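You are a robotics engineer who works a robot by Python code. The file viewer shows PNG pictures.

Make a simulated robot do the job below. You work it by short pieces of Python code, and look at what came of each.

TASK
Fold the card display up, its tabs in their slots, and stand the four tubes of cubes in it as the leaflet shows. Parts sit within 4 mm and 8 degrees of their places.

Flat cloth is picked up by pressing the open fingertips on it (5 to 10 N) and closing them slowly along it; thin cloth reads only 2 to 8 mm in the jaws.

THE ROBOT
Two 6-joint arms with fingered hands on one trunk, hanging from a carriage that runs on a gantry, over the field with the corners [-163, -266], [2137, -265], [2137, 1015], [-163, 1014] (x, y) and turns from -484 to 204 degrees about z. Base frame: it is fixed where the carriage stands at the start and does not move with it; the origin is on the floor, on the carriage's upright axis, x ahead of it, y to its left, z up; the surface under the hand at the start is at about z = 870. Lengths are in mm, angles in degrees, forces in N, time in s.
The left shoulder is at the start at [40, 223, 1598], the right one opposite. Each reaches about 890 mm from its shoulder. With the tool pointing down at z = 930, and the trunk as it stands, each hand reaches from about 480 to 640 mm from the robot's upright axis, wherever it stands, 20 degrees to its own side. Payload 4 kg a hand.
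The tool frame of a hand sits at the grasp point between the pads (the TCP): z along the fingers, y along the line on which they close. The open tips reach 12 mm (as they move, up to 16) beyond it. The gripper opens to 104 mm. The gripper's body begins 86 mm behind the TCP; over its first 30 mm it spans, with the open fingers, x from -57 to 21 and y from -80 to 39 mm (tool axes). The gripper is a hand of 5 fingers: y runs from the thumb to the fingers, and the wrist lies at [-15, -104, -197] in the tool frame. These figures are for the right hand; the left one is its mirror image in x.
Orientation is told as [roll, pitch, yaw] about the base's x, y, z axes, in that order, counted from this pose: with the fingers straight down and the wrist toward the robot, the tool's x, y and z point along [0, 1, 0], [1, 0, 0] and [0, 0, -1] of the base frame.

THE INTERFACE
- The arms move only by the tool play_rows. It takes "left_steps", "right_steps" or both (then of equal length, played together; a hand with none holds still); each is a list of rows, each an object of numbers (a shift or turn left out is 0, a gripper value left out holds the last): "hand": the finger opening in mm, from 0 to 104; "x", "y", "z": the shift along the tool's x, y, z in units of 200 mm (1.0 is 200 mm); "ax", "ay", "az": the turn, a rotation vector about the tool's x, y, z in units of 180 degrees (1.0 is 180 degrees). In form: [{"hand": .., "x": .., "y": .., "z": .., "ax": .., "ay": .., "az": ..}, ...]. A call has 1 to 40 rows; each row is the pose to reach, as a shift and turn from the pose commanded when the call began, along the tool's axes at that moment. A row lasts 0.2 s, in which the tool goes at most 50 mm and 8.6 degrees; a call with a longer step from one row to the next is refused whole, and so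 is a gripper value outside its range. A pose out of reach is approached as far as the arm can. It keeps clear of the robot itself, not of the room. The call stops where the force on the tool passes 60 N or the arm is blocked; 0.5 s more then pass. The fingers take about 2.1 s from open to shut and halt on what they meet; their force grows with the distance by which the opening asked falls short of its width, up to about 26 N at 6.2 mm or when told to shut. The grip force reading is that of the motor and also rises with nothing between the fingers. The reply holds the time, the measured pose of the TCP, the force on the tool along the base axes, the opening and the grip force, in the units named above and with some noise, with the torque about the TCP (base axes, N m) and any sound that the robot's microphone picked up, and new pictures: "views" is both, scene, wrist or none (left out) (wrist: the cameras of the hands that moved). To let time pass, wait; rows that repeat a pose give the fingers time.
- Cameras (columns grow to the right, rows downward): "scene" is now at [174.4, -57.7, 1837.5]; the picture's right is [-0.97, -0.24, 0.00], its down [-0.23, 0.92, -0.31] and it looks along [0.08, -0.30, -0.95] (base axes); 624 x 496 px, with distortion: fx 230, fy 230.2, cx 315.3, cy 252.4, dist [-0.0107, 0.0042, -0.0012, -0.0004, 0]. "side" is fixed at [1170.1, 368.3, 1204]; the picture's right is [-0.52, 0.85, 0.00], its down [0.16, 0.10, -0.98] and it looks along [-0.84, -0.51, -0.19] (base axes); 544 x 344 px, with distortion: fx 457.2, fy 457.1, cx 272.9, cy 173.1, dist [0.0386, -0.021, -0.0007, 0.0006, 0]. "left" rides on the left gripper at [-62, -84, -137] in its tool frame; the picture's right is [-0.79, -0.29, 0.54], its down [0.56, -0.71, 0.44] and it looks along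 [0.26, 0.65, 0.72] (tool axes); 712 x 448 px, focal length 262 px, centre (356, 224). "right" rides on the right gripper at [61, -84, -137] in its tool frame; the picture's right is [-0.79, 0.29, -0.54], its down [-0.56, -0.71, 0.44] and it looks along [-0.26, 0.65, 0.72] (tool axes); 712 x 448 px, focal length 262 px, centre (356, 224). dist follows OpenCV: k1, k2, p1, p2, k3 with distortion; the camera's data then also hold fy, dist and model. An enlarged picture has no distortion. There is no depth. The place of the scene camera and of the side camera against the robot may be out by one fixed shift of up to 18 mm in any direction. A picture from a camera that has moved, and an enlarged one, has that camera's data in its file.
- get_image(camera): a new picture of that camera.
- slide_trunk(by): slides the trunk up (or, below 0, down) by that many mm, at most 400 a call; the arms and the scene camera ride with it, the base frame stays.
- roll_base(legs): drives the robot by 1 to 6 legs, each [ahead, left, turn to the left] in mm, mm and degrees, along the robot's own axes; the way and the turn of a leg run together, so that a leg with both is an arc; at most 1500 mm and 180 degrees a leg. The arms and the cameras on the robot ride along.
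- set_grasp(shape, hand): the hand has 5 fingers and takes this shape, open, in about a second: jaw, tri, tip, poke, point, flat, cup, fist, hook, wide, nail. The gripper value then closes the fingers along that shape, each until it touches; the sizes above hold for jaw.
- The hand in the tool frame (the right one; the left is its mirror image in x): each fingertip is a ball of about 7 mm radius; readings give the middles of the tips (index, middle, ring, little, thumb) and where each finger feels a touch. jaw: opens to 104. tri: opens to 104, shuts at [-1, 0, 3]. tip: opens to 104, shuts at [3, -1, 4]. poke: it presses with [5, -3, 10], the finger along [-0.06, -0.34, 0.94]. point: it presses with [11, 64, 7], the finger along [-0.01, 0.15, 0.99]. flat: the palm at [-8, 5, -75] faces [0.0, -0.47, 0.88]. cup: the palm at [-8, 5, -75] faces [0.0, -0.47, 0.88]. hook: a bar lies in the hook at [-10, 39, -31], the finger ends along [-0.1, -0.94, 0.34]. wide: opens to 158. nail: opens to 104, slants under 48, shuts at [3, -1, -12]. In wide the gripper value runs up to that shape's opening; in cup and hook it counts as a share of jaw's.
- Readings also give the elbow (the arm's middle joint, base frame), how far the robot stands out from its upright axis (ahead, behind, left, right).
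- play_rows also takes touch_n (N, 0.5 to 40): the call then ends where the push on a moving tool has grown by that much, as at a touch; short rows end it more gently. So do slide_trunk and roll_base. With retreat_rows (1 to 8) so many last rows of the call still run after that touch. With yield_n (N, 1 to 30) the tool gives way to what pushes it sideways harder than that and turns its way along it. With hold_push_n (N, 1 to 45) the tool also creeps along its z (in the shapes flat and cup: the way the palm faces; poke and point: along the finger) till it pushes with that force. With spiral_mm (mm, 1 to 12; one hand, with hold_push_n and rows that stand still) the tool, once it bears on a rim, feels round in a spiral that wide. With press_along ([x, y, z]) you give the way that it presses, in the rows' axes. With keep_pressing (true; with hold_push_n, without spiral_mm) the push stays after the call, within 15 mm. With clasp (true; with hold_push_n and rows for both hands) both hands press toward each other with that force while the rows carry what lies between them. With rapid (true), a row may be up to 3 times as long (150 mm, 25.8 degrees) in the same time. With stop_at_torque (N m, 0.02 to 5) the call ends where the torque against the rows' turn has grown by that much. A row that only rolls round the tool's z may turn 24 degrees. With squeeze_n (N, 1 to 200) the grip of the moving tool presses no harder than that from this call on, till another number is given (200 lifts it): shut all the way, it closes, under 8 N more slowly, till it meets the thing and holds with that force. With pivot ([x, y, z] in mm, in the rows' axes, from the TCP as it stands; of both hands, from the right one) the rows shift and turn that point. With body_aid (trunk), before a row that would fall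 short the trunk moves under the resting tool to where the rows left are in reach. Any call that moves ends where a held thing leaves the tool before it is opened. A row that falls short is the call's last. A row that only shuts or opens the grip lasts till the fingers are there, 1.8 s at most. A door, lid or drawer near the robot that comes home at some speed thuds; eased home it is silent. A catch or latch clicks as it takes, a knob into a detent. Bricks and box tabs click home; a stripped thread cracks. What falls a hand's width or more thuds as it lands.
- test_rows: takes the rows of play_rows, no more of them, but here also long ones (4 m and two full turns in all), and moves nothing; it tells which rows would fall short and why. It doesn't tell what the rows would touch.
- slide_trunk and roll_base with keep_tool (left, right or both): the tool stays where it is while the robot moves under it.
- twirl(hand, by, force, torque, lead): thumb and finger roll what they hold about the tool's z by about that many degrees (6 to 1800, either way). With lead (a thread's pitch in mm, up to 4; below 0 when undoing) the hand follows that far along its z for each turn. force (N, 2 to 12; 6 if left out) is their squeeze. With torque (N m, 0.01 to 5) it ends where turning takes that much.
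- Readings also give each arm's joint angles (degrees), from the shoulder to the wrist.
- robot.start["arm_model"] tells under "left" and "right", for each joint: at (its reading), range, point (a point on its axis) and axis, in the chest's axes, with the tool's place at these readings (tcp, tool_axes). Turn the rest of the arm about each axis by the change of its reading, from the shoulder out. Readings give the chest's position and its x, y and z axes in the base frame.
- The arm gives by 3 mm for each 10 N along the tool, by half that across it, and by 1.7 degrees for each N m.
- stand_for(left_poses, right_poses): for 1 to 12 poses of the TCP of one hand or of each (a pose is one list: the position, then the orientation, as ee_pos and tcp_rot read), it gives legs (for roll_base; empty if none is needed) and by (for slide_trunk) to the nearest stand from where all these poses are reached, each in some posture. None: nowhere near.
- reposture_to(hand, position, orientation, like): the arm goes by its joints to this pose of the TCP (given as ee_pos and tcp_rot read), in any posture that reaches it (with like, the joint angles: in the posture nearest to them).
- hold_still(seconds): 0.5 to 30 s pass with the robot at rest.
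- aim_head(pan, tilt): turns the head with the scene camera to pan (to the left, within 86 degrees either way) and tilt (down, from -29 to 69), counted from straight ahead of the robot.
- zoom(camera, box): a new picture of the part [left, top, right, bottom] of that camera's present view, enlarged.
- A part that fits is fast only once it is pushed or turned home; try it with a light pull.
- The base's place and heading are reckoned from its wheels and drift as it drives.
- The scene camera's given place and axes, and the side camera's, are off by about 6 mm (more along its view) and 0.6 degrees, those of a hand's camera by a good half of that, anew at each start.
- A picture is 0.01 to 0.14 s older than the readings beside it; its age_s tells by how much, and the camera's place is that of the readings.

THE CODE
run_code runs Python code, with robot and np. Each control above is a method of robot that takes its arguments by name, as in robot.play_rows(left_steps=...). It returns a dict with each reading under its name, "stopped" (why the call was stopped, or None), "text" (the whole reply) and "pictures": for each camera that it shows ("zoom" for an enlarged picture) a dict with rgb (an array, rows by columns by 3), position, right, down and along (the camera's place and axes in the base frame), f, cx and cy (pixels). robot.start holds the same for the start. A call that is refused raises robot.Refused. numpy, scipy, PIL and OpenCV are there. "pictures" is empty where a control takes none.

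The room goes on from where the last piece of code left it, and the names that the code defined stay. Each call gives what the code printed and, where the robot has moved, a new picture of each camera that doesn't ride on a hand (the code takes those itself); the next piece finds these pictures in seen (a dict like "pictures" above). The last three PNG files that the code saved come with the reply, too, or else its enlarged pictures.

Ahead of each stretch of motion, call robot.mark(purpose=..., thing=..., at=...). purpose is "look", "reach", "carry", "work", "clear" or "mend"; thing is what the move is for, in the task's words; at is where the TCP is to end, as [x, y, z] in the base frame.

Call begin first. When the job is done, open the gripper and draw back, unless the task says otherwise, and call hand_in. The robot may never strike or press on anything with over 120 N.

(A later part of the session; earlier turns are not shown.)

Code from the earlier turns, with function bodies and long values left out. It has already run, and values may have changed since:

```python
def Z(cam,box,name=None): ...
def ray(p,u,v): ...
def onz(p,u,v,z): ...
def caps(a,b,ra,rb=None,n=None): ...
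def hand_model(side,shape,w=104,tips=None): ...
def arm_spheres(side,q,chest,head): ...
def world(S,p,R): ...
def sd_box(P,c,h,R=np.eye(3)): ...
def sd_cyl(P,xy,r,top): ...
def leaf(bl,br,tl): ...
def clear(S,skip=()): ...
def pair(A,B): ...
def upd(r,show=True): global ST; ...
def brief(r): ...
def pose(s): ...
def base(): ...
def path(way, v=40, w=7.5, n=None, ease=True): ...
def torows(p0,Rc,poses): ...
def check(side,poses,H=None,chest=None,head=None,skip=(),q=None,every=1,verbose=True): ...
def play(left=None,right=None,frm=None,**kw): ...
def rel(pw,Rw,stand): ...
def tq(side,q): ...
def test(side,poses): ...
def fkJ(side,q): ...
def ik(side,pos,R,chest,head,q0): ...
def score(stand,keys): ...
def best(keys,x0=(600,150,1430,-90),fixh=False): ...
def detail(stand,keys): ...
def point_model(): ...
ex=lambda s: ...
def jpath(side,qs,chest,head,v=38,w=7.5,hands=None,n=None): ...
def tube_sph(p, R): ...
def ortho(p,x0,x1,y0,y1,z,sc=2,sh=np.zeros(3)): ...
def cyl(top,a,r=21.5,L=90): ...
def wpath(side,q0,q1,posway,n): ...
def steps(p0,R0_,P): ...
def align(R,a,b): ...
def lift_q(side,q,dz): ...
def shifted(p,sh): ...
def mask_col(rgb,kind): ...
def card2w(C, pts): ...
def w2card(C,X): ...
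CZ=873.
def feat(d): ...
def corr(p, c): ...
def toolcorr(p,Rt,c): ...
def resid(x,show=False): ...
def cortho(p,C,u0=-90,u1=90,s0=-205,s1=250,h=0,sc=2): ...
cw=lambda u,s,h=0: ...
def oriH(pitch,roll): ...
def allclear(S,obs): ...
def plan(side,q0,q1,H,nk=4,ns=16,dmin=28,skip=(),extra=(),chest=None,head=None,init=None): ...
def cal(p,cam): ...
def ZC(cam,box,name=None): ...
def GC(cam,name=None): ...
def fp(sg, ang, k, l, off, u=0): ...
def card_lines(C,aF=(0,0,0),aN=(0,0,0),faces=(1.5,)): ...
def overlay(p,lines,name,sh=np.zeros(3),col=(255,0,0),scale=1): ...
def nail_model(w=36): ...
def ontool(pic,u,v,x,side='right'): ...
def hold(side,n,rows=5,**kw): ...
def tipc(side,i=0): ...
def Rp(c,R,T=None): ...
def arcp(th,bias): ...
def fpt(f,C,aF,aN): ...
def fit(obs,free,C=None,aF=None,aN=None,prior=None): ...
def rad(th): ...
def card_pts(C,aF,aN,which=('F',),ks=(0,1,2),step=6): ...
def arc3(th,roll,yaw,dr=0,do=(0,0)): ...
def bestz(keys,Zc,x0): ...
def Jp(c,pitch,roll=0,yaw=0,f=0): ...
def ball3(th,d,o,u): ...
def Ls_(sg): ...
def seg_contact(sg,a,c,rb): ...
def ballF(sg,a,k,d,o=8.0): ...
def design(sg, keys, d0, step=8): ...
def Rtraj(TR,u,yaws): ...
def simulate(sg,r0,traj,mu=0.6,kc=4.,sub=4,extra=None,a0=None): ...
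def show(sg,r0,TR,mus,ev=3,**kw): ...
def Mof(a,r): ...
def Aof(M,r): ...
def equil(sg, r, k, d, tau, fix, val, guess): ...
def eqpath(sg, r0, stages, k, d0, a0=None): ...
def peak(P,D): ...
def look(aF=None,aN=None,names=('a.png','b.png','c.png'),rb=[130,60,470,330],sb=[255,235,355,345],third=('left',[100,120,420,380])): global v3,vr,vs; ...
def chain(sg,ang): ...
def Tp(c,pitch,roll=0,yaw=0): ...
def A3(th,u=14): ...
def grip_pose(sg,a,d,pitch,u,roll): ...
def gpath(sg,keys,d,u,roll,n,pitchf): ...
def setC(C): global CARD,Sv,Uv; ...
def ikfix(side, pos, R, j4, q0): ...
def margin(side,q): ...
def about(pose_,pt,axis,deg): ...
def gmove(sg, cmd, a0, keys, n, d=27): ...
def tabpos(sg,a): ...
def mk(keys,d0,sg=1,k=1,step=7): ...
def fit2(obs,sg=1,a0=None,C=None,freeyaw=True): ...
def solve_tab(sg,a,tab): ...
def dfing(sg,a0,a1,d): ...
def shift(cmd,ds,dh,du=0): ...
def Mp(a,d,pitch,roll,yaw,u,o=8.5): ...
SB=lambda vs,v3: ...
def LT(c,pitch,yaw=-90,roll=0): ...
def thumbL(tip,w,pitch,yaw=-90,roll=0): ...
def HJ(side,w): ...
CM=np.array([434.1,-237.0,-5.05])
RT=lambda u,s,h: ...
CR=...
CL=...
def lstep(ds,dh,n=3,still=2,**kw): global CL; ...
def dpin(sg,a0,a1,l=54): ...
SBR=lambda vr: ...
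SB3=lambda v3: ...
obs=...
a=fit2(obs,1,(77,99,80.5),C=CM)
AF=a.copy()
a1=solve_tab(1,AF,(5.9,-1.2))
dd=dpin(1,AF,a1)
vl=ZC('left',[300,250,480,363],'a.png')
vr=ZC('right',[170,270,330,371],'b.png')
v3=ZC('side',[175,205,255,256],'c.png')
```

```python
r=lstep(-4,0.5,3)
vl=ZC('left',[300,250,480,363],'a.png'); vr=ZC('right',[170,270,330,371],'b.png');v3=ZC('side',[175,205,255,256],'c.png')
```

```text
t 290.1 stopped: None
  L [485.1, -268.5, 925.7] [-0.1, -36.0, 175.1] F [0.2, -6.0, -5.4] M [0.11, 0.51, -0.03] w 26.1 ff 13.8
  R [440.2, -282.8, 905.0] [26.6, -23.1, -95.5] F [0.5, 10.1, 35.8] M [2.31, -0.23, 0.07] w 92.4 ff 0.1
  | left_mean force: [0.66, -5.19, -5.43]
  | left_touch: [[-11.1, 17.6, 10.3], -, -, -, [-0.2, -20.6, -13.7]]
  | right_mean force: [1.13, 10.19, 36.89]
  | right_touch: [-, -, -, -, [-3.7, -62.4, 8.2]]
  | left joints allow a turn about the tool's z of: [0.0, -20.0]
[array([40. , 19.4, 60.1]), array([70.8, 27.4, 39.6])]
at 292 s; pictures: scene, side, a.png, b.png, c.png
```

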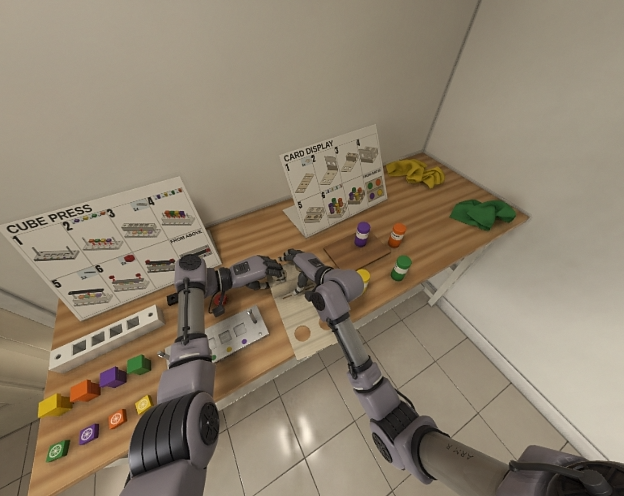

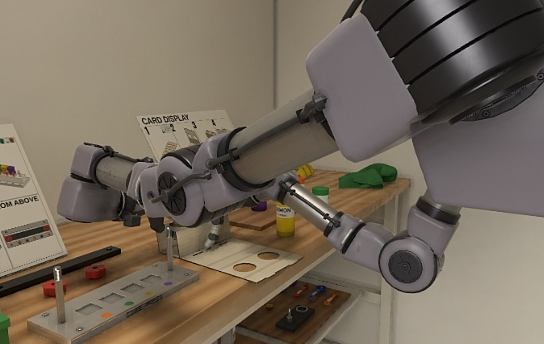

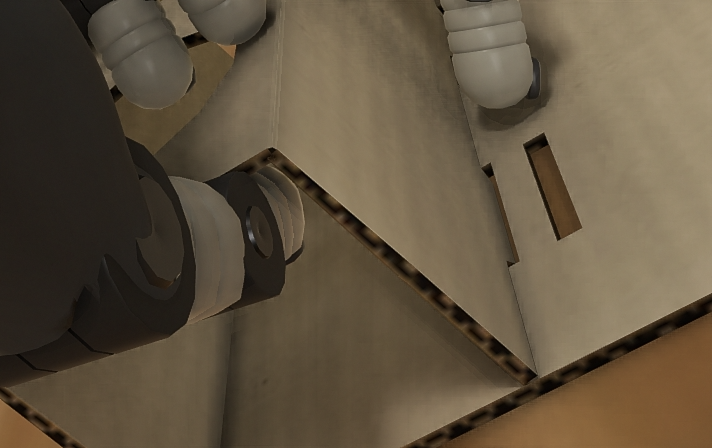

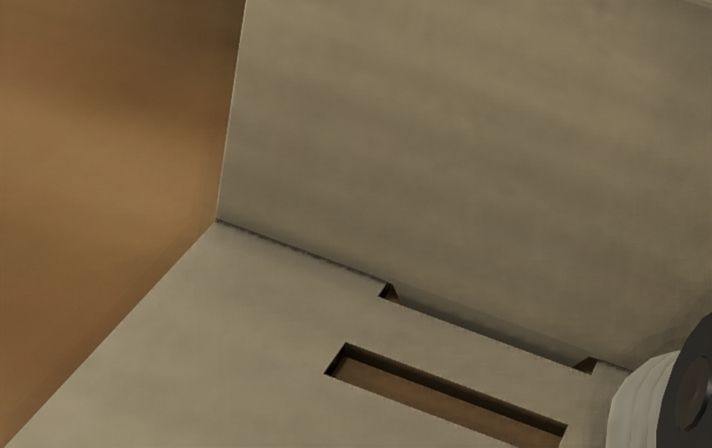

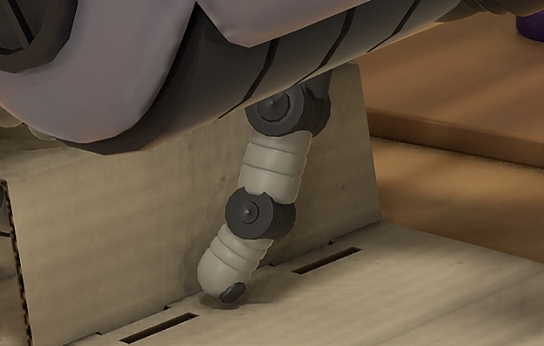

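```python
def camfit(obs,C0):
    # card pose as seen by one camera from base features
    import io,contextlib
    with contextlib.redirect_stdout(io.StringIO()): C,_,_=fit(obs,[0,1],C=C0)
    return C
def ball_at(pic,px,py,C,h=7): return w2card(C,onz(pic,px,py,CZ+h)).round(1)
Cl=camfit([(vl,('B',23,-3.7),524,145),(vl,('B',23,-8.3),545,133),(vl,('B',53,-8.3),582,228),(vl,('B',53,-3.7),558,240),(vl,('B',53,3.7),519,262)],CM)
Cs=camfit([(v3,('B',-23,-8.3),302,274),(v3,('B',-53,-8.3),361,250),(v3,('B',53,-8.3),131,343),(v3,('B',23,-8.3),197,316)],CM)
print(Cl,Cs,ball_at(vl,494,68,Cl),ball_at(v3,226,272,Cs))
o1,d1=ray(vl,494,68);o2,d2=ray(v3,226,272)
o1=w2card(Cl,o1);o2=w2card(Cs,o2);d1=w2card(Cl,ray(vl,494,68)[0]+d1)-o1;d2=w2card(Cs,ray(v3,226,272)[0]+d2)-o2
tt=np.linalg.lstsq(np.c_[d1,-d2],o2-o1,rcond=None)[0];print(o1+tt[0]*d1,o2+tt[1]*d2,'radius',40/vl['f']*tt[0],28/v3['f']*tt[1])
AFm=fit2([(vl,('F',2,53.5,78,-1.5),538,376),(vl,('F',2,0,78,-1.5),274,148),(vl,('B',23,-3.7),524,145),(vl,('B',23,-8.3),545,133),(vl,('B',53,-8.3),582,228),(vl,('B',53,-3.7),558,240),(vl,('B',53,3.7),519,262),(v3,('F',2,53.5,-78,-1.5),381,222),(v3,('F',2,0,-78,-1.5),359,64),(v3,('F',2,0,78,-1.5),6,180),(v3,('B',-23,-8.3),302,274),(v3,('B',-53,-8.3),361,250),(v3,('B',53,-8.3),131,343),(v3,('B',23,-8.3),197,316)],1,(80,99,81),C=CM)
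b_=Z('scene',[352,165,392,210],'a.png')
```

```text
[ 430.9 -237.1   -5. ] [ 434.7 -238.5   -5. ] [ 3.8 -5.1  7. ] [ 3.6 -1.3  7. ]
[ 8.  -5.7  9.3] [ 8.  -5.7  9.2] radius 8.700011259011228 8.987000045887937
a [ 78.9 100.4  80.9] dyaw 0.11 shift [-1.2 -1.8 -1.6 -0. ] tab [ 6.6 -2.6] res [ 0.1  0.3 -0.1 -0.2 -0.2 -0.4 -0.2 -0.3  0.2  0.1  0.1  0.3  0.2  0.1  0.1 -0.9 -0.2  0.2  0.1  0.6 -0.5  0.2  0.6 -0.2 -0.8  0.3  0.6 -0.1]
at 294 s; pictures: a.png
```

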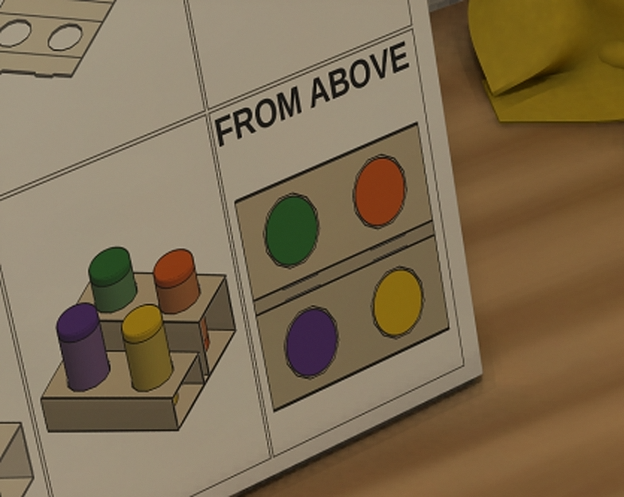

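```python
def rel_lines(pic,C,lines,name):
    overlay(pic,[card2w(C,np.array(l,float)) for l in lines],name)
def sphere_outline(pic,C,c,r):
    cw_=card2w(C,c)[0];d=cw_-pic['position'];d/=np.linalg.norm(d);e1=np.cross(d,[0,0,1.]);e1/=np.linalg.norm(e1);e2=np.cross(d,e1)
    return np.array([cw_+r*(np.cos(t)*e1+np.sin(t)*e2) for t in np.linspace(0,2*np.pi,40)])
vl2=ZC('left',[392,245,472,295]);v32=ZC('side',[190,232,230,257]);vr2=ZC('right',[255,320,345,377])
Cr=camfit([(vr,('B',53,3.7),378,296),(vr,('B',23,3.7),591,375),(vr,('B',53,-8.3),324,375),(vr,('B',53,-3.7),346,343),(vr,('B',23,-3.7),567,425)],CM)
for pic,C,n in ((vl2,Cl,'a.png'),(v32,Cs,'b.png'),(vr2,Cr,'c.png')):
    L_=[sphere_outline(pic,C,[8,-5.7,8.8],8.8)]+[card2w(C,np.array([[u0,s0,0],[u1,s0,0],[u1,s1,0],[u0,s1,0],[u0,s0,0]],float)) for (u0,u1) in ((23,53),(-53,-23)) for (s0,s1) in ((3.7,8.3),(-8.3,-3.7))]
    overlay(pic,L_,n)
```

```text
at 296 s; pictures: a.png, b.png, c.png
```

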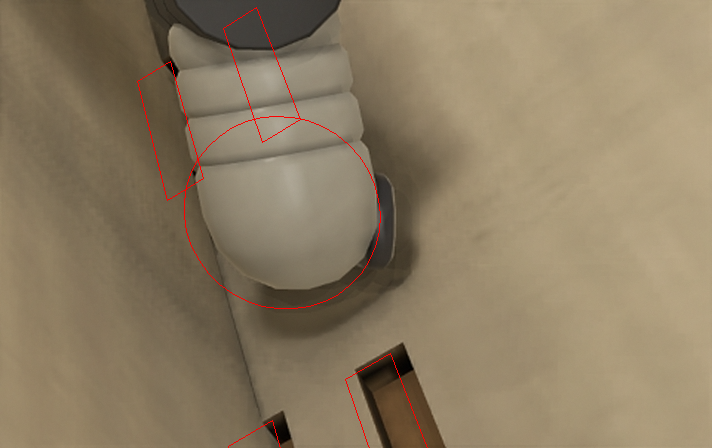

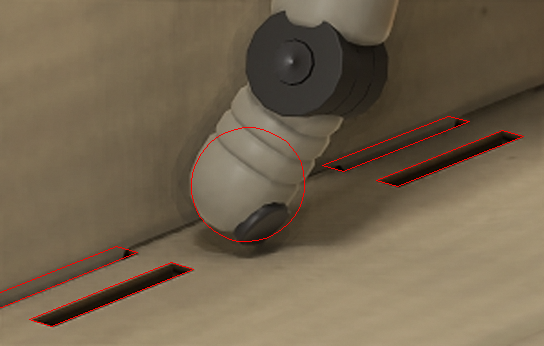

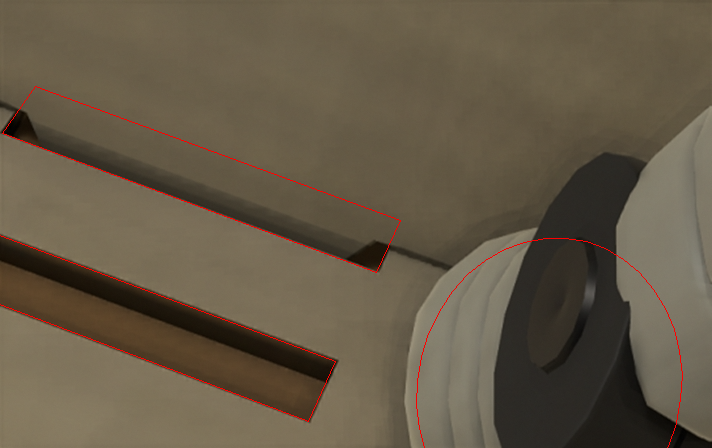

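```python
r=lstep(0,3,3)
vl=ZC('left',[300,250,480,363],'a.png'); vr=ZC('right',[170,270,330,371],'b.png');v3=ZC('side',[175,205,255,256],'c.png')
```

```text
t 299.3 stopped: None
  L [486.7, -268.5, 926.9] [-0.1, -36.0, 175.0] F [-0.2, -5.4, -7.6] M [0.13, 0.51, -0.06] w 26.0 ff 13.3
  R [440.2, -282.8, 905.0] [26.6, -23.1, -95.5] F [1.2, 9.7, 36.8] M [2.33, -0.2, -0.01] w 92.4 ff 0.0
  | left_mean force: [-0.23, -6.14, -8.06]
  | left_touch: [[-11.0, 19.0, 10.5], -, -, -, [0.2, -22.5, -13.9]]
  | right_mean force: [0.71, 9.95, 36.33]
  | right_touch: [-, -, -, -, [-4.1, -63.5, 8.2]]
  | left joints allow a turn about the tool's z of: [0.0, -20.0]
[array([41.6, 19.2, 61.3]), array([72.6, 26.6, 41.6])]
at 301 s; pictures: scene, side, a.png, b.png, c.png
```

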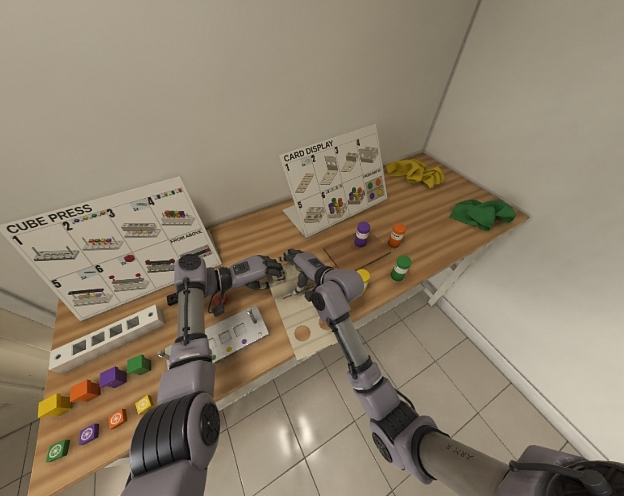

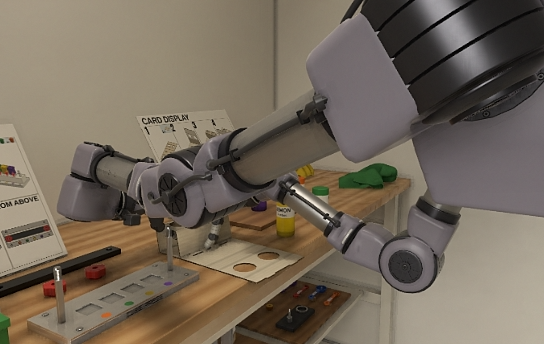

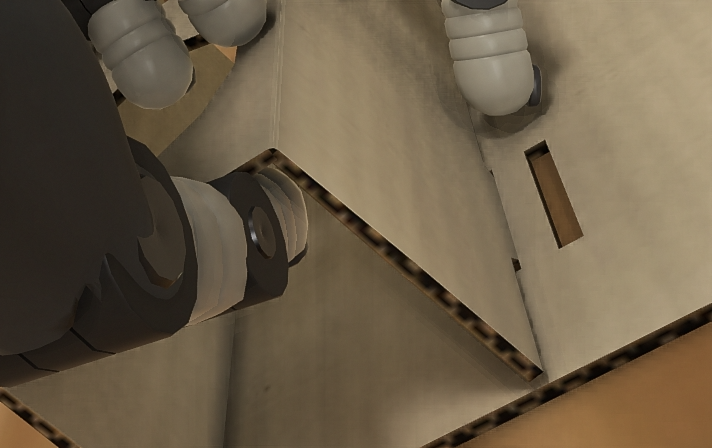

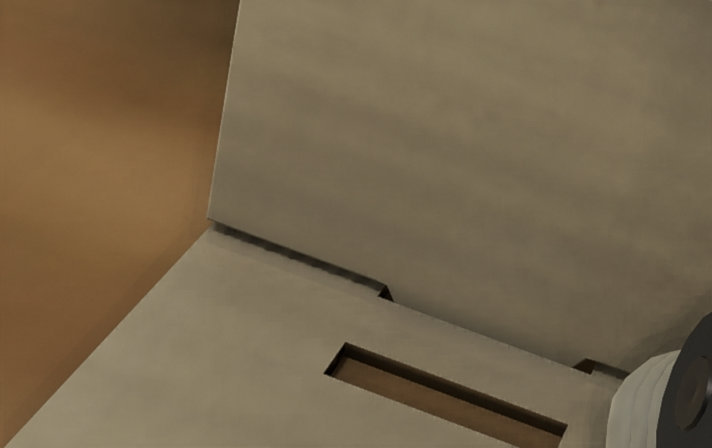

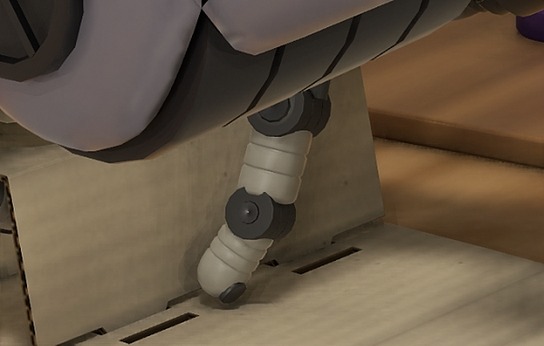

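```python
r=lstep(0,1.5,2)
vl=ZC('left',[300,250,480,363],'a.png'); vr=ZC('right',[170,270,330,371],'b.png');v3=ZC('side',[175,205,255,256],'c.png')
```

```text
t 303.7 stopped: None
  L [486.7, -268.3, 927.3] [-0.2, -36.0, 175.2] F [-0.6, -5.8, -9.0] M [0.09, 0.54, -0.07] w 25.7 ff 14.4
  R [440.2, -282.7, 905.0] [26.6, -23.1, -95.5] F [0.9, 9.7, 37.4] M [2.27, -0.18, 0.02] w 92.4 ff 0.1
  | left_mean force: [-0.79, -5.06, -9.16]
  | left_touch: [[-10.9, 18.2, 10.4], -, -, -, [0.2, -22.5, -13.3]]
  | right_mean force: [0.89, 9.69, 37.25]
  | right_touch: [-, -, -, -, [-3.9, -62.8, 7.5]]
  | left joints allow a turn about the tool's z of: [0.0, -20.0]
[array([42.8, 19.3, 62.4]), array([73.5, 26.6, 40.8])]
at 305 s; pictures: scene, side, a.png, b.png, c.png
```

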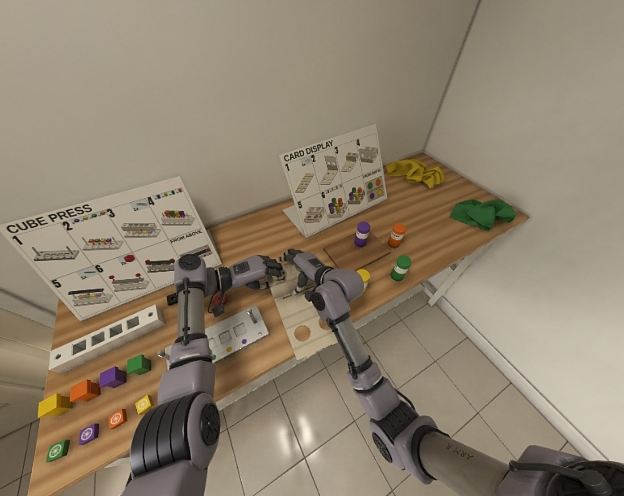

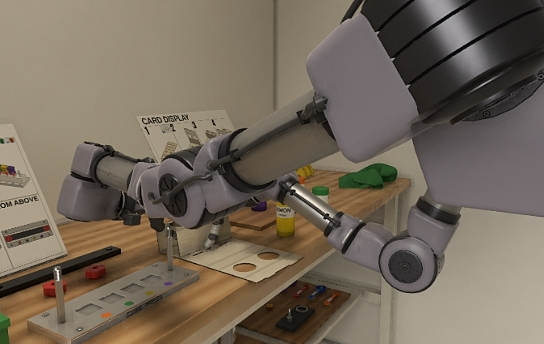

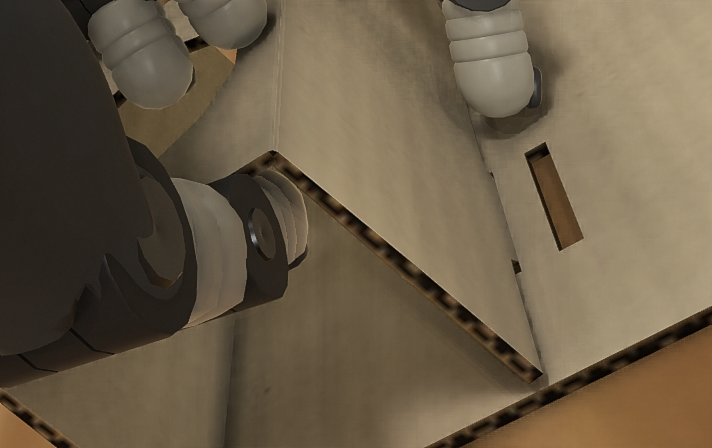

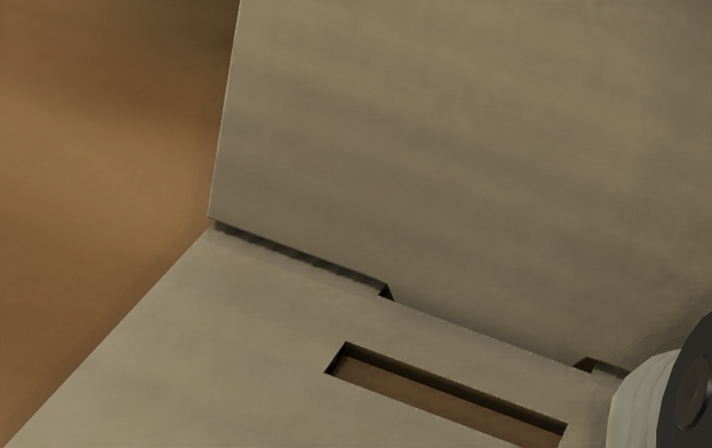

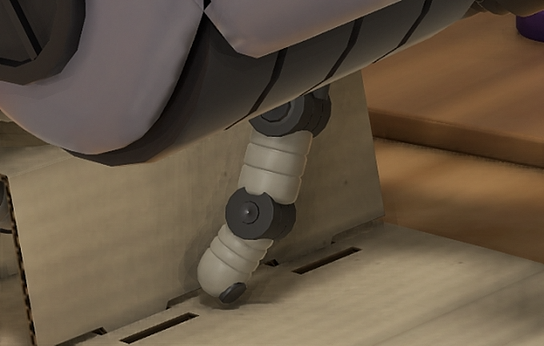

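```python
r=lstep(3,-0.5,3)
vl=ZC('left',[300,250,480,363],'a.png'); vr=ZC('right',[170,270,330,371],'b.png');v3=ZC('side',[175,205,255,256],'c.png')
```

```text
t 308.2 stopped: None
  L [485.6, -270.3, 930.8] [-0.3, -36.0, 174.8] F [3.2, -0.6, -2.1] M [0.21, 0.67, -0.17] w 25.6 ff 14.0
  R [440.3, -282.4, 904.9] [26.6, -23.2, -95.4] F [0.3, 7.8, 38.4] M [2.32, -0.17, 0.06] w 92.3 ff 0.2
  | left_mean force: [3.02, -0.45, -1.64]
  | left_touch: [[-11.3, 17.6, 10.7], -, -, -, [0.1, -22.3, -13.7]]
  | right_mean force: [-0.22, 9.32, 36.87]
  | right_touch: [-, -, -, -, [-3.7, -62.3, 8.3]]
  | left joints allow a turn about the tool's z of: [0.0, -20.0]
[array([42. , 21.3, 65.9]), array([72.6, 28.8, 44.3])]
at 310 s; pictures: scene, side, a.png, b.png, c.png
```

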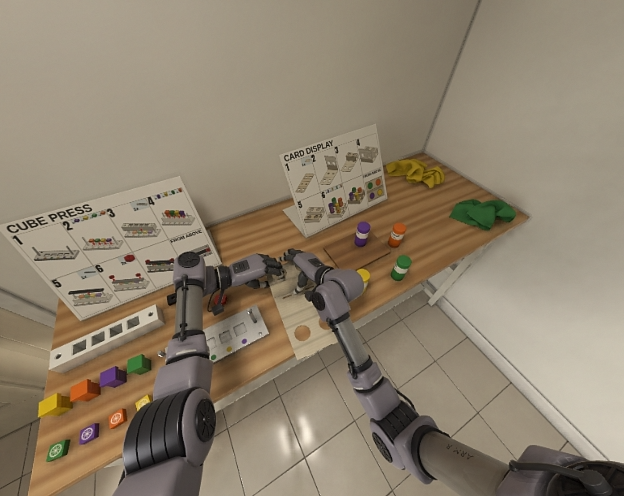

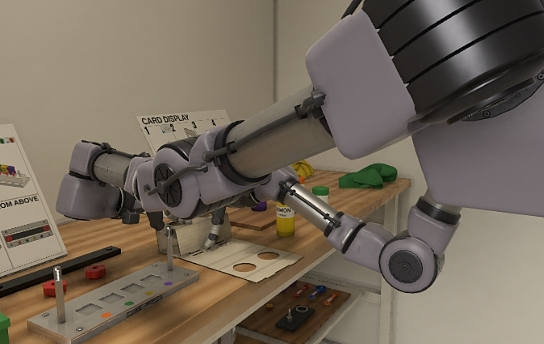

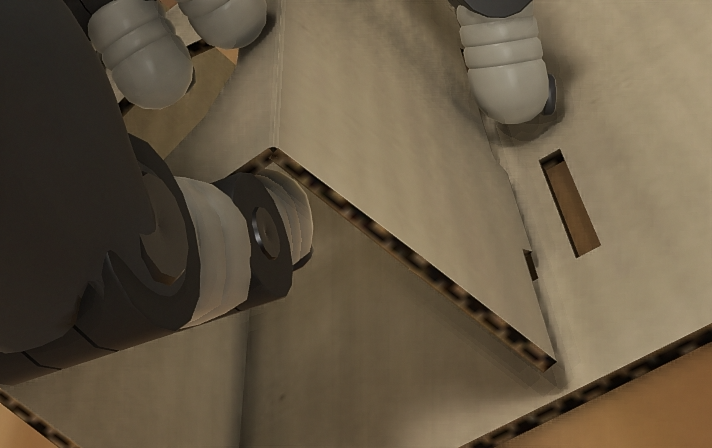

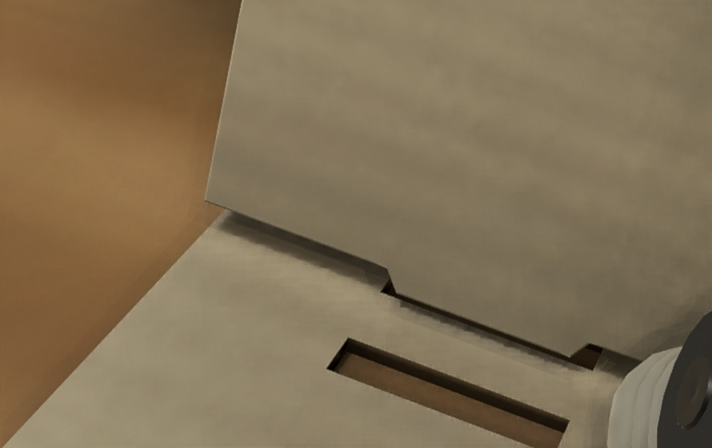

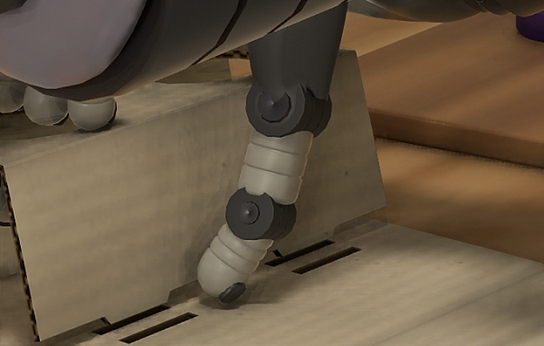

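```python
r=lstep(-5,-0.3,4)
vl=ZC('left',[300,250,480,363],'a.png'); vr=ZC('right',[170,270,330,371],'b.png');v3=ZC('side',[175,205,255,256],'c.png')
```

```text
t 312.9 stopped: None
  L [485.9, -266.2, 930.3] [-0.2, -36.0, 174.9] F [2.4, -1.8, -2.2] M [0.18, 0.65, -0.15] w 26.5 ff 14.3
  R [440.3, -282.5, 904.9] [26.5, -23.2, -95.4] F [0.8, 10.3, 37.5] M [2.26, -0.19, 0.06] w 92.3 ff 0.0
  | left_mean force: [3.1, -1.14, -2.68]
  | left_touch: [[-11.2, 17.5, 10.9], -, -, -, [0.0, -21.4, -12.3]]
  | right_mean force: [-0.14, 9.57, 36.94]
  | right_touch: [-, -, -, -, [-3.4, -62.7, 7.8]]
  | left joints allow a turn about the tool's z of: [0.0, -20.0]
[array([42.2, 17.9, 65.8]), array([71.9, 24.8, 45.8])]
at 314 s; pictures: scene, side, a.png, b.png, c.png
```

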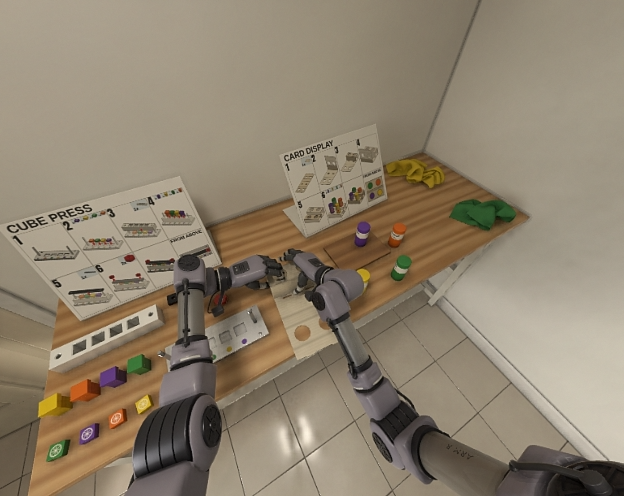

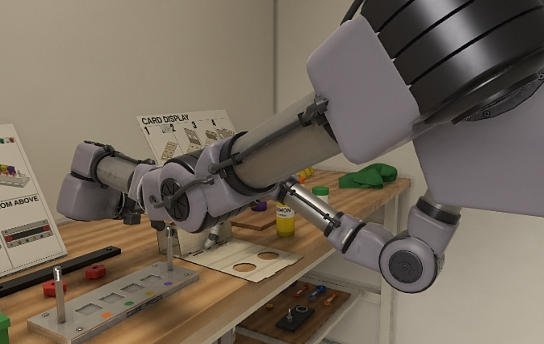

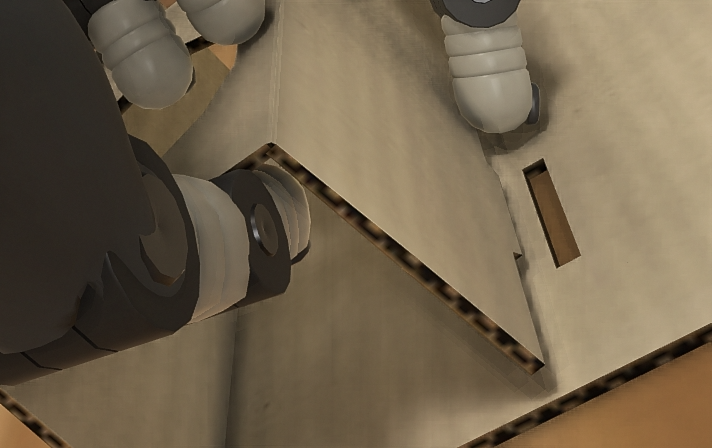

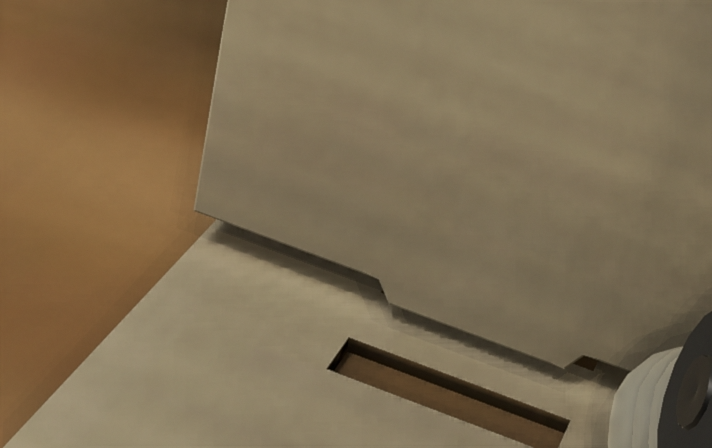

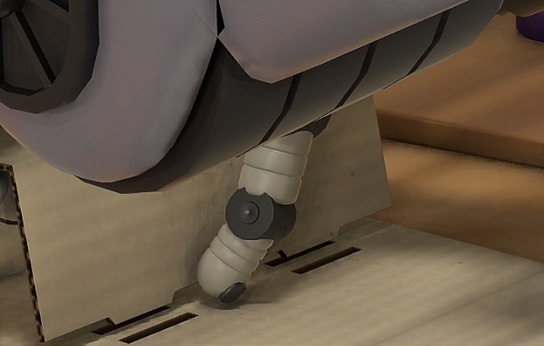

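```python
SBL=lambda vl,p:[(vl,('B',23,-3.7),*p[0]),(vl,('B',23,-8.3),*p[1]),(vl,('B',53,-8.3),*p[2]),(vl,('B',53,-3.7),*p[3])]
obs=[(vl,('F',2,53.5,78,-1.5),545,365),(vl,('F',2,53.5,78,1.5),536,375),(vl,('F',2,0,78,-1.5),273,143),
(vr,('F',2,53.5,78,-1.5),194,210),(vr,('F',2,56.5,50,-0.7),389,303),(vr,('F',2,56.5,26,-0.7),563,368),(vr,('B',23,3.7),594,372),(vr,('B',53,-8.3),327,369),(vr,('B',53,-3.7),349,338),(vr,('B',23,-3.7),570,421),
(v3,('F',2,53.5,-78,-1.5),390,207),(v3,('F',2,0,78,-1.5),12,166),(v3,('F',2,53.5,78,-1.5),45,342)]+SB3(v3)+SBL(vl,[(523,170),(542,158),(580,255),(557,268)])
a=fit2(obs,1,(83,93,83),C=CM);print('lean of wall',270-a.sum())
```

```text
a [82.1 93.2 82.6] dyaw 0.16 shift [-2.3 -2.9  0.6 -3.4 -1.4 -0.3] tab [1.5 2.8] res [ 0.6  0.4 -0.5  0.7 -0.7 -0.4 -0.6  0.4  0.3 -0.2  0.6 -0.3  0.1 -0.2 -0.3  0.1 -0.3  0.1  0.2  0.1  0.8 -0.3  0.2  0.2  0.2  0.1 -1.8  0.8  0.4
  0.1 -0.7 -0.1  0.7 -0.5 -0.7  0.1  0.8 -0.4 -0.2 -0.5  0.2 -0.4  0.4  0.2  0.2  0.1]
lean of wall 12.101698376027173
at 314 s; pictures: none, as the robot has not moved
```

```python
r=lstep(6,0,3,still=1,squeeze_n=7)
pr,Rr=pose('right');CRn=(pr+np.array([2.1,-3.4,-9.7]),CR[1])
PA=[shift(CRn,*d) for d in [(0,5),(0,10),(0.5,14.5),(2,15.5),(3,15.5)]]
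r=play(right=PA,frm={'right':CRn});CRn=PA[-1]
vl=ZC('left',[300,250,480,363],'a.png'); vr=ZC('right',[170,270,330,371],'b.png');v3=ZC('side',[175,205,255,256],'c.png')
print(tipc('right',4))
```

```text
t 317.5 stopped: None
  L [484.3, -273.2, 930.4] [-0.1, -35.9, 174.9] F [3.2, 0.6, -0.8] M [0.13, 0.44, -0.09] w 26.0 ff 7.0
  R [440.4, -282.6, 905.0] [26.6, -23.2, -95.3] F [0.4, 9.3, 36.8] M [2.28, -0.17, 0.1] w 92.3 ff 0.0
  | left_touch: [[-10.9, 18.1, 10.7], -, -, -, [0.1, -22.6, -12.8]]
  | right_touch: [-, -, -, [-55.3, 39.9, -33.1], [-3.0, -63.4, 7.9]]
  | left joints allow a turn about the tool's z of: [0.0, -20.0]
[array([41.2, 25. , 65.8]), array([72. , 31.8, 42.3])]
t 319.2 stopped: None
  L [484.4, -272.4, 930.6] [-0.2, -35.5, 175.0] F [0.1, -0.9, -1.1] M [0.08, 0.3, -0.01] w 25.2 ff 6.6
  R [440.9, -286.2, 909.2] [26.2, -25.2, -95.1] F [0.0, 3.2, 12.1] M [0.71, 0.05, 0.05] w 92.5 ff 0.1
  | left_touch: [[-11.5, 20.9, 11.5], -, -, -, [0.3, -20.4, -12.4]]
  | right_touch: [-, -, -, -, [-10.3, -59.6, 8.1]]
  | right joints allow a turn about the tool's z of: [10.0, -150.0]
[10.5 -0.3  9.6]
at 321 s; pictures: scene, side, a.png, b.png, c.png
```

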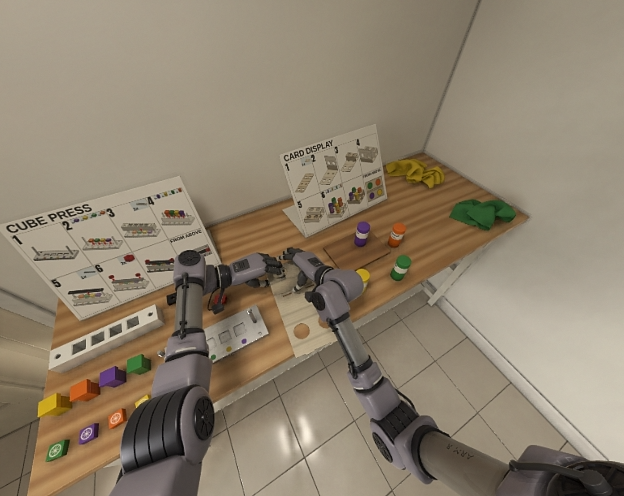

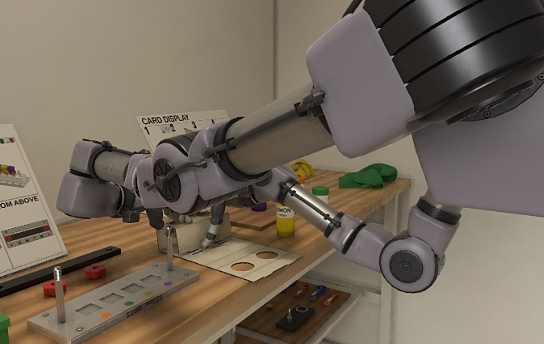

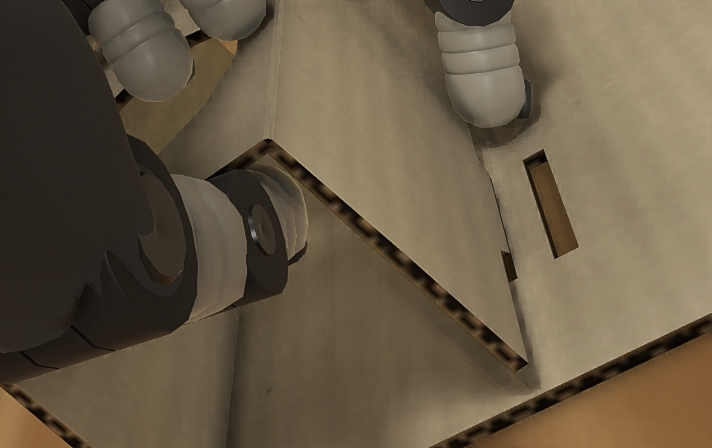

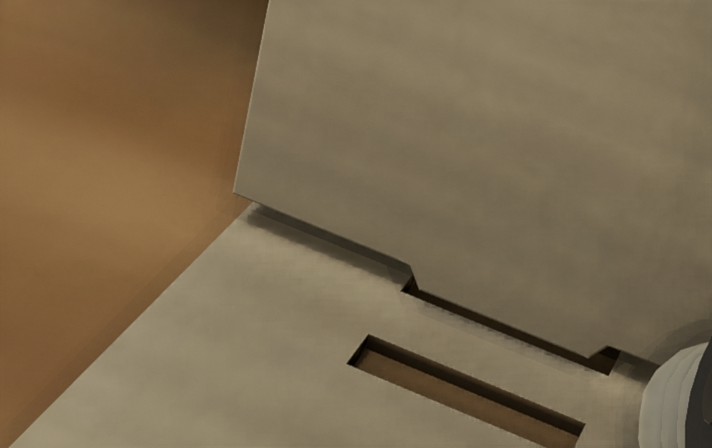

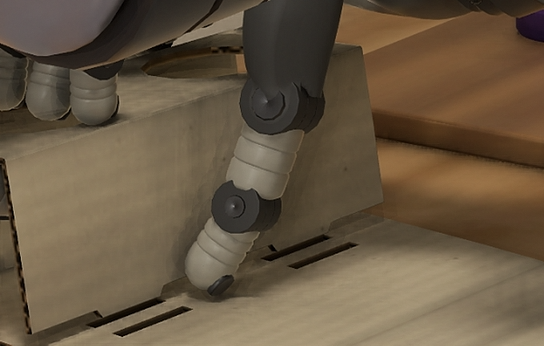

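```python
def thumb_rel(vl,pl_,sl,v3,p3,s3,C):
    Cl=camfit(SBL(vl,sl),C);Cs=camfit([(v3,('B',-23,-8.3),*s3[0]),(v3,('B',-53,-8.3),*s3[1]),(v3,('B',53,-8.3),*s3[2]),(v3,('B',23,-8.3),*s3[3])],C)
    O=[];D=[]
    for pic,Cc,p in ((vl,Cl,pl_),(v3,Cs,p3)):
        o,d=ray(pic,*p);O.append(w2card(Cc,o));D.append(w2card(Cc,o+d)-O[-1])
    tt=np.linalg.lstsq(np.c_[D[0],-D[1]],O[1]-O[0],rcond=None)[0];print(Cl,Cs,O[0]+tt[0]*D[0],O[1]+tt[1]*D[1]);return Cl,Cs
sl=[(524,161),(542,150),(578,246),(556,258)];s3=[(297,268),(357,245),(123,336),(192,310)]
Cl,Cs=thumb_rel(vl,(486,88),sl,v3,(213,264),s3,CM)
S3=lambda v3,s3:[(v3,('B',-23,-8.3),*s3[0]),(v3,('B',-53,-8.3),*s3[1]),(v3,('B',53,-8.3),*s3[2]),(v3,('B',23,-8.3),*s3[3])]
obs=[(vl,('F',2,53.5,78,-1.5),528,364),(vl,('F',2,53.5,78,1.5),518,374),(vl,('F',2,0,78,-1.5),270,138),
(vr,('F',2,53.5,78,-1.5),233,191),(vr,('F',2,56.5,50,-0.7),418,288),(vr,('F',2,56.5,26,-0.7),589,357),(vr,('B',23,3.7),610,376),(vr,('B',53,3.7),400,291),(vr,('B',53,-8.3),347,364),(vr,('B',53,-3.7),369,334),(vr,('B',23,-3.7),585,424),
(v3,('F',2,53.5,-78,-1.5),384,202),(v3,('F',2,0,78,-1.5),5,160),(v3,('F',2,0,-78,-1.5),361,47),(v3,('F',2,53.5,78,-1.5),30,335)]+S3(v3,s3)+SBL(vl,sl)
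a=fit2(obs,1,(80,96,83),C=Cs);print('lean of wall',270-a.sum())
```

```text
[ 429.3 -243.4   -5. ] [ 431.4 -243.3   -5. ] [10.1 -4.6 10.4] [10.2 -4.6 10.3]
a [81.9 93.  85.3] dyaw -0.77 shift [-0.2 -1.6 -0.9 -1.1 -0.1  0.1] tab [4.  2.7] res [ 0.5  0.1 -0.4  0.3 -0.2 -0.1  0.   0.8  0.5 -0.1 -0.1 -0.4 -0.5 -0.2  0.1  0.1  0.1 -0.1 -0.   0.1 -0.1 -0.2 -0.1 -0.2 -0.   0.   0.  -0.   0.7
 -0.2 -0.6  0.4  0.5 -0.2 -0.7  0.4  0.1 -0.2 -0.3 -0.4  0.2 -0.5  0.3  0.3 -0.1  0.3]
lean of wall 9.759773655685194
at 321 s; pictures: none, as the robot has not moved
```

```python
r=lstep(-8.5,0,4)
vl=ZC('left',[300,250,480,363],'a.png'); vr=ZC('right',[170,270,330,371],'b.png');v3=ZC('side',[175,205,255,256],'c.png')
```

```text
t 324.1 stopped: None
  L [486.0, -264.3, 929.2] [-0.2, -35.5, 175.0] F [-0.5, -1.6, -1.6] M [0.08, 0.25, 0.02] w 24.1 ff 7.0
  R [442.4, -286.9, 908.1] [26.0, -25.4, -94.7] F [-0.9, 1.7, 11.1] M [0.59, 0.01, 0.07] w 94.0 ff 0.0
  | left_mean force: [0.65, -1.53, -0.87]
  | left_touch: [[-10.8, 19.1, 12.0], -, -, -, [0.4, -19.4, -11.8]]
  | right_mean force: [-2.17, 2.23, 10.41]
  | right_touch: [-, -, -, -, [-4.6, -58.3, 9.3]]
  | left joints allow a turn about the tool's z of: [0.0, -20.0]
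[array([40.5, 15.2, 63.7]), array([72.4, 22. , 43.2])]
at 325 s; pictures: scene, side, a.png, b.png, c.png
```

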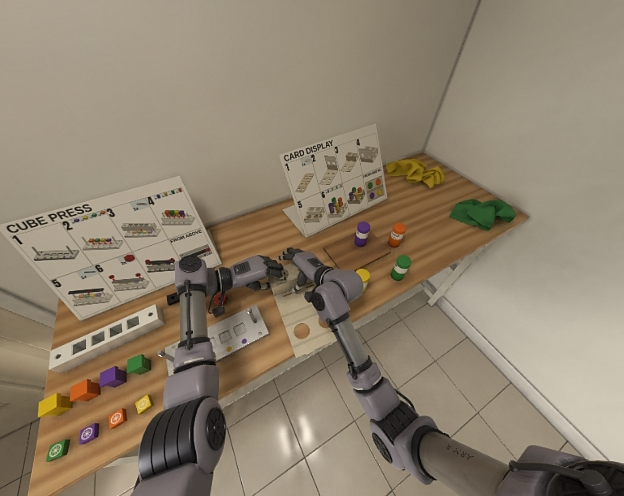

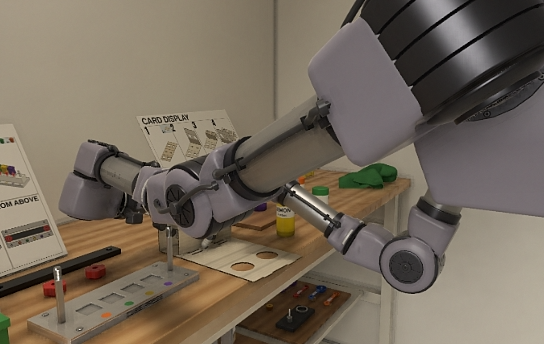

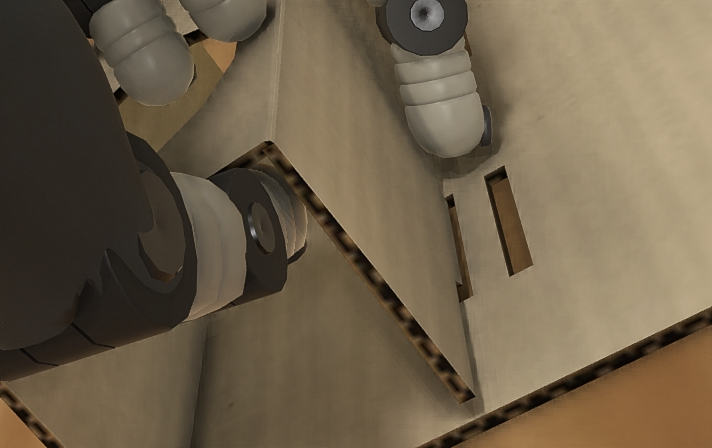

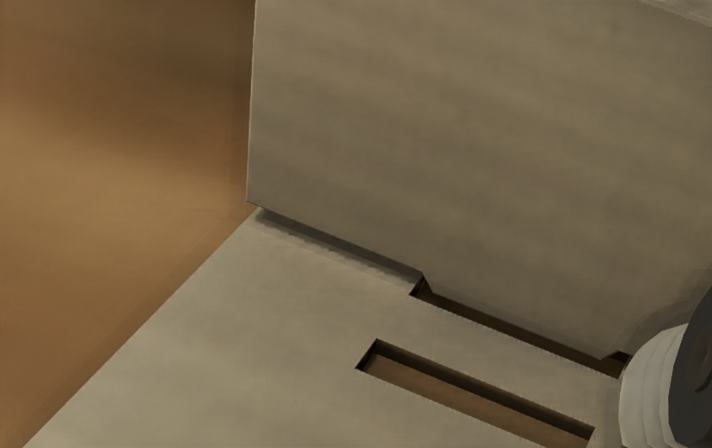

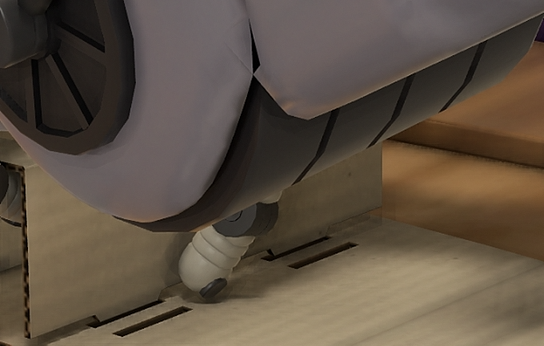

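```python
sl=[(485,177),(503,165),(534,265),(511,276)];s3=[(296,268),(357,246),(121,336),(192,310)]
obs=[(vl,('F',2,53.5,78,-1.5),474,396),(vl,('F',2,53.5,78,1.5),462,404),(vl,('F',2,0,78,-1.5),269,141),(vl,('B',53,3.7),472,296),(vl,('B',23,3.7),452,194),
(vr,('F',2,53.5,78,-1.5),246,200),(vr,('F',2,56.5,50,-0.7),432,292),(vr,('F',2,56.5,26,-0.7),600,359),(vr,('B',23,3.7),619,378),(vr,('B',53,3.7),408,295),(vr,('B',53,-8.3),355,369),(vr,('B',53,-3.7),377,338),(vr,('B',23,-3.7),594,427),
(v3,('F',2,53.5,-78,-1.5),383,207),(v3,('F',2,0,78,-1.5),25,166),(v3,('F',2,53.5,78,-1.5),30,338)]+S3(v3,s3)+SBL(vl,sl)
a=fit2(obs,1,(89,88,92),C=Cs);print('lean of wall',270-a.sum())
```

```text
a [90.6 85.6 94.2] dyaw -1.04 shift [-0.4 -2.4 -0.1 -3.   0.  -0.1] tab [5.6 1.1] res [ 0.7 -0.  -0.2 -0.  -0.1 -0.4  0.1  0.3  0.  -0.2 -0.4  0.3  0.4 -0.3  0.3 -0.3 -0.1  0.2  0.  -0.1 -0.1 -0.1 -0.2  0.1  0.1  0.2 -0.1 -0.4 -0.5
  0.6 -0.1  0.2 -0.1  0.3  0.8 -0.6 -0.1  0.2  0.1 -0.3 -0.3 -0.3  0.2 -0.1 -0.2  0.2 -0.3  0.4]
lean of wall -0.4007014202338155
at 325 s; pictures: none, as the robot has not moved
```

```python
robot.mark(purpose='work',thing='tabs of the tall box into their slots',at=[float(x) for x in shift(CL,.4,-5.5)[0]])
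r=lstep(0.4,-5.5,4)
vl=ZC('left',[300,250,480,363],'a.png'); vr=ZC('right',[170,270,330,371],'b.png');v3=ZC('side',[175,205,255,256],'c.png')
```

```text
t 327.2 stopped: None
  L [485.8, -264.0, 925.0] [-0.2, -35.6, 174.7] F [1.5, 1.5, 4.3] M [0.11, 0.33, -0.08] w 22.7 ff 7.0
  R [442.5, -286.6, 907.8] [26.0, -25.4, -94.7] F [-1.6, 2.5, 9.8] M [0.56, 0.05, 0.08] w 92.1 ff 0.0
  | left_mean force: [1.76, 1.73, 3.9]
  | left_touch: [[-11.2, 19.9, 12.1], -, -, -, [-0.2, -19.3, -12.0]]
  | right_mean force: [-1.87, 1.92, 10.8]
  | right_touch: [-, -, -, -, [-5.0, -57.5, 9.2]]
  | left joints allow a turn about the tool's z of: [0.0, -20.0]
  | heard: click, click
[array([40.3, 14.8, 59.5]), array([70.5, 22.7, 39.8])]
at 329 s; pictures: scene, side, a.png, b.png, c.png
```

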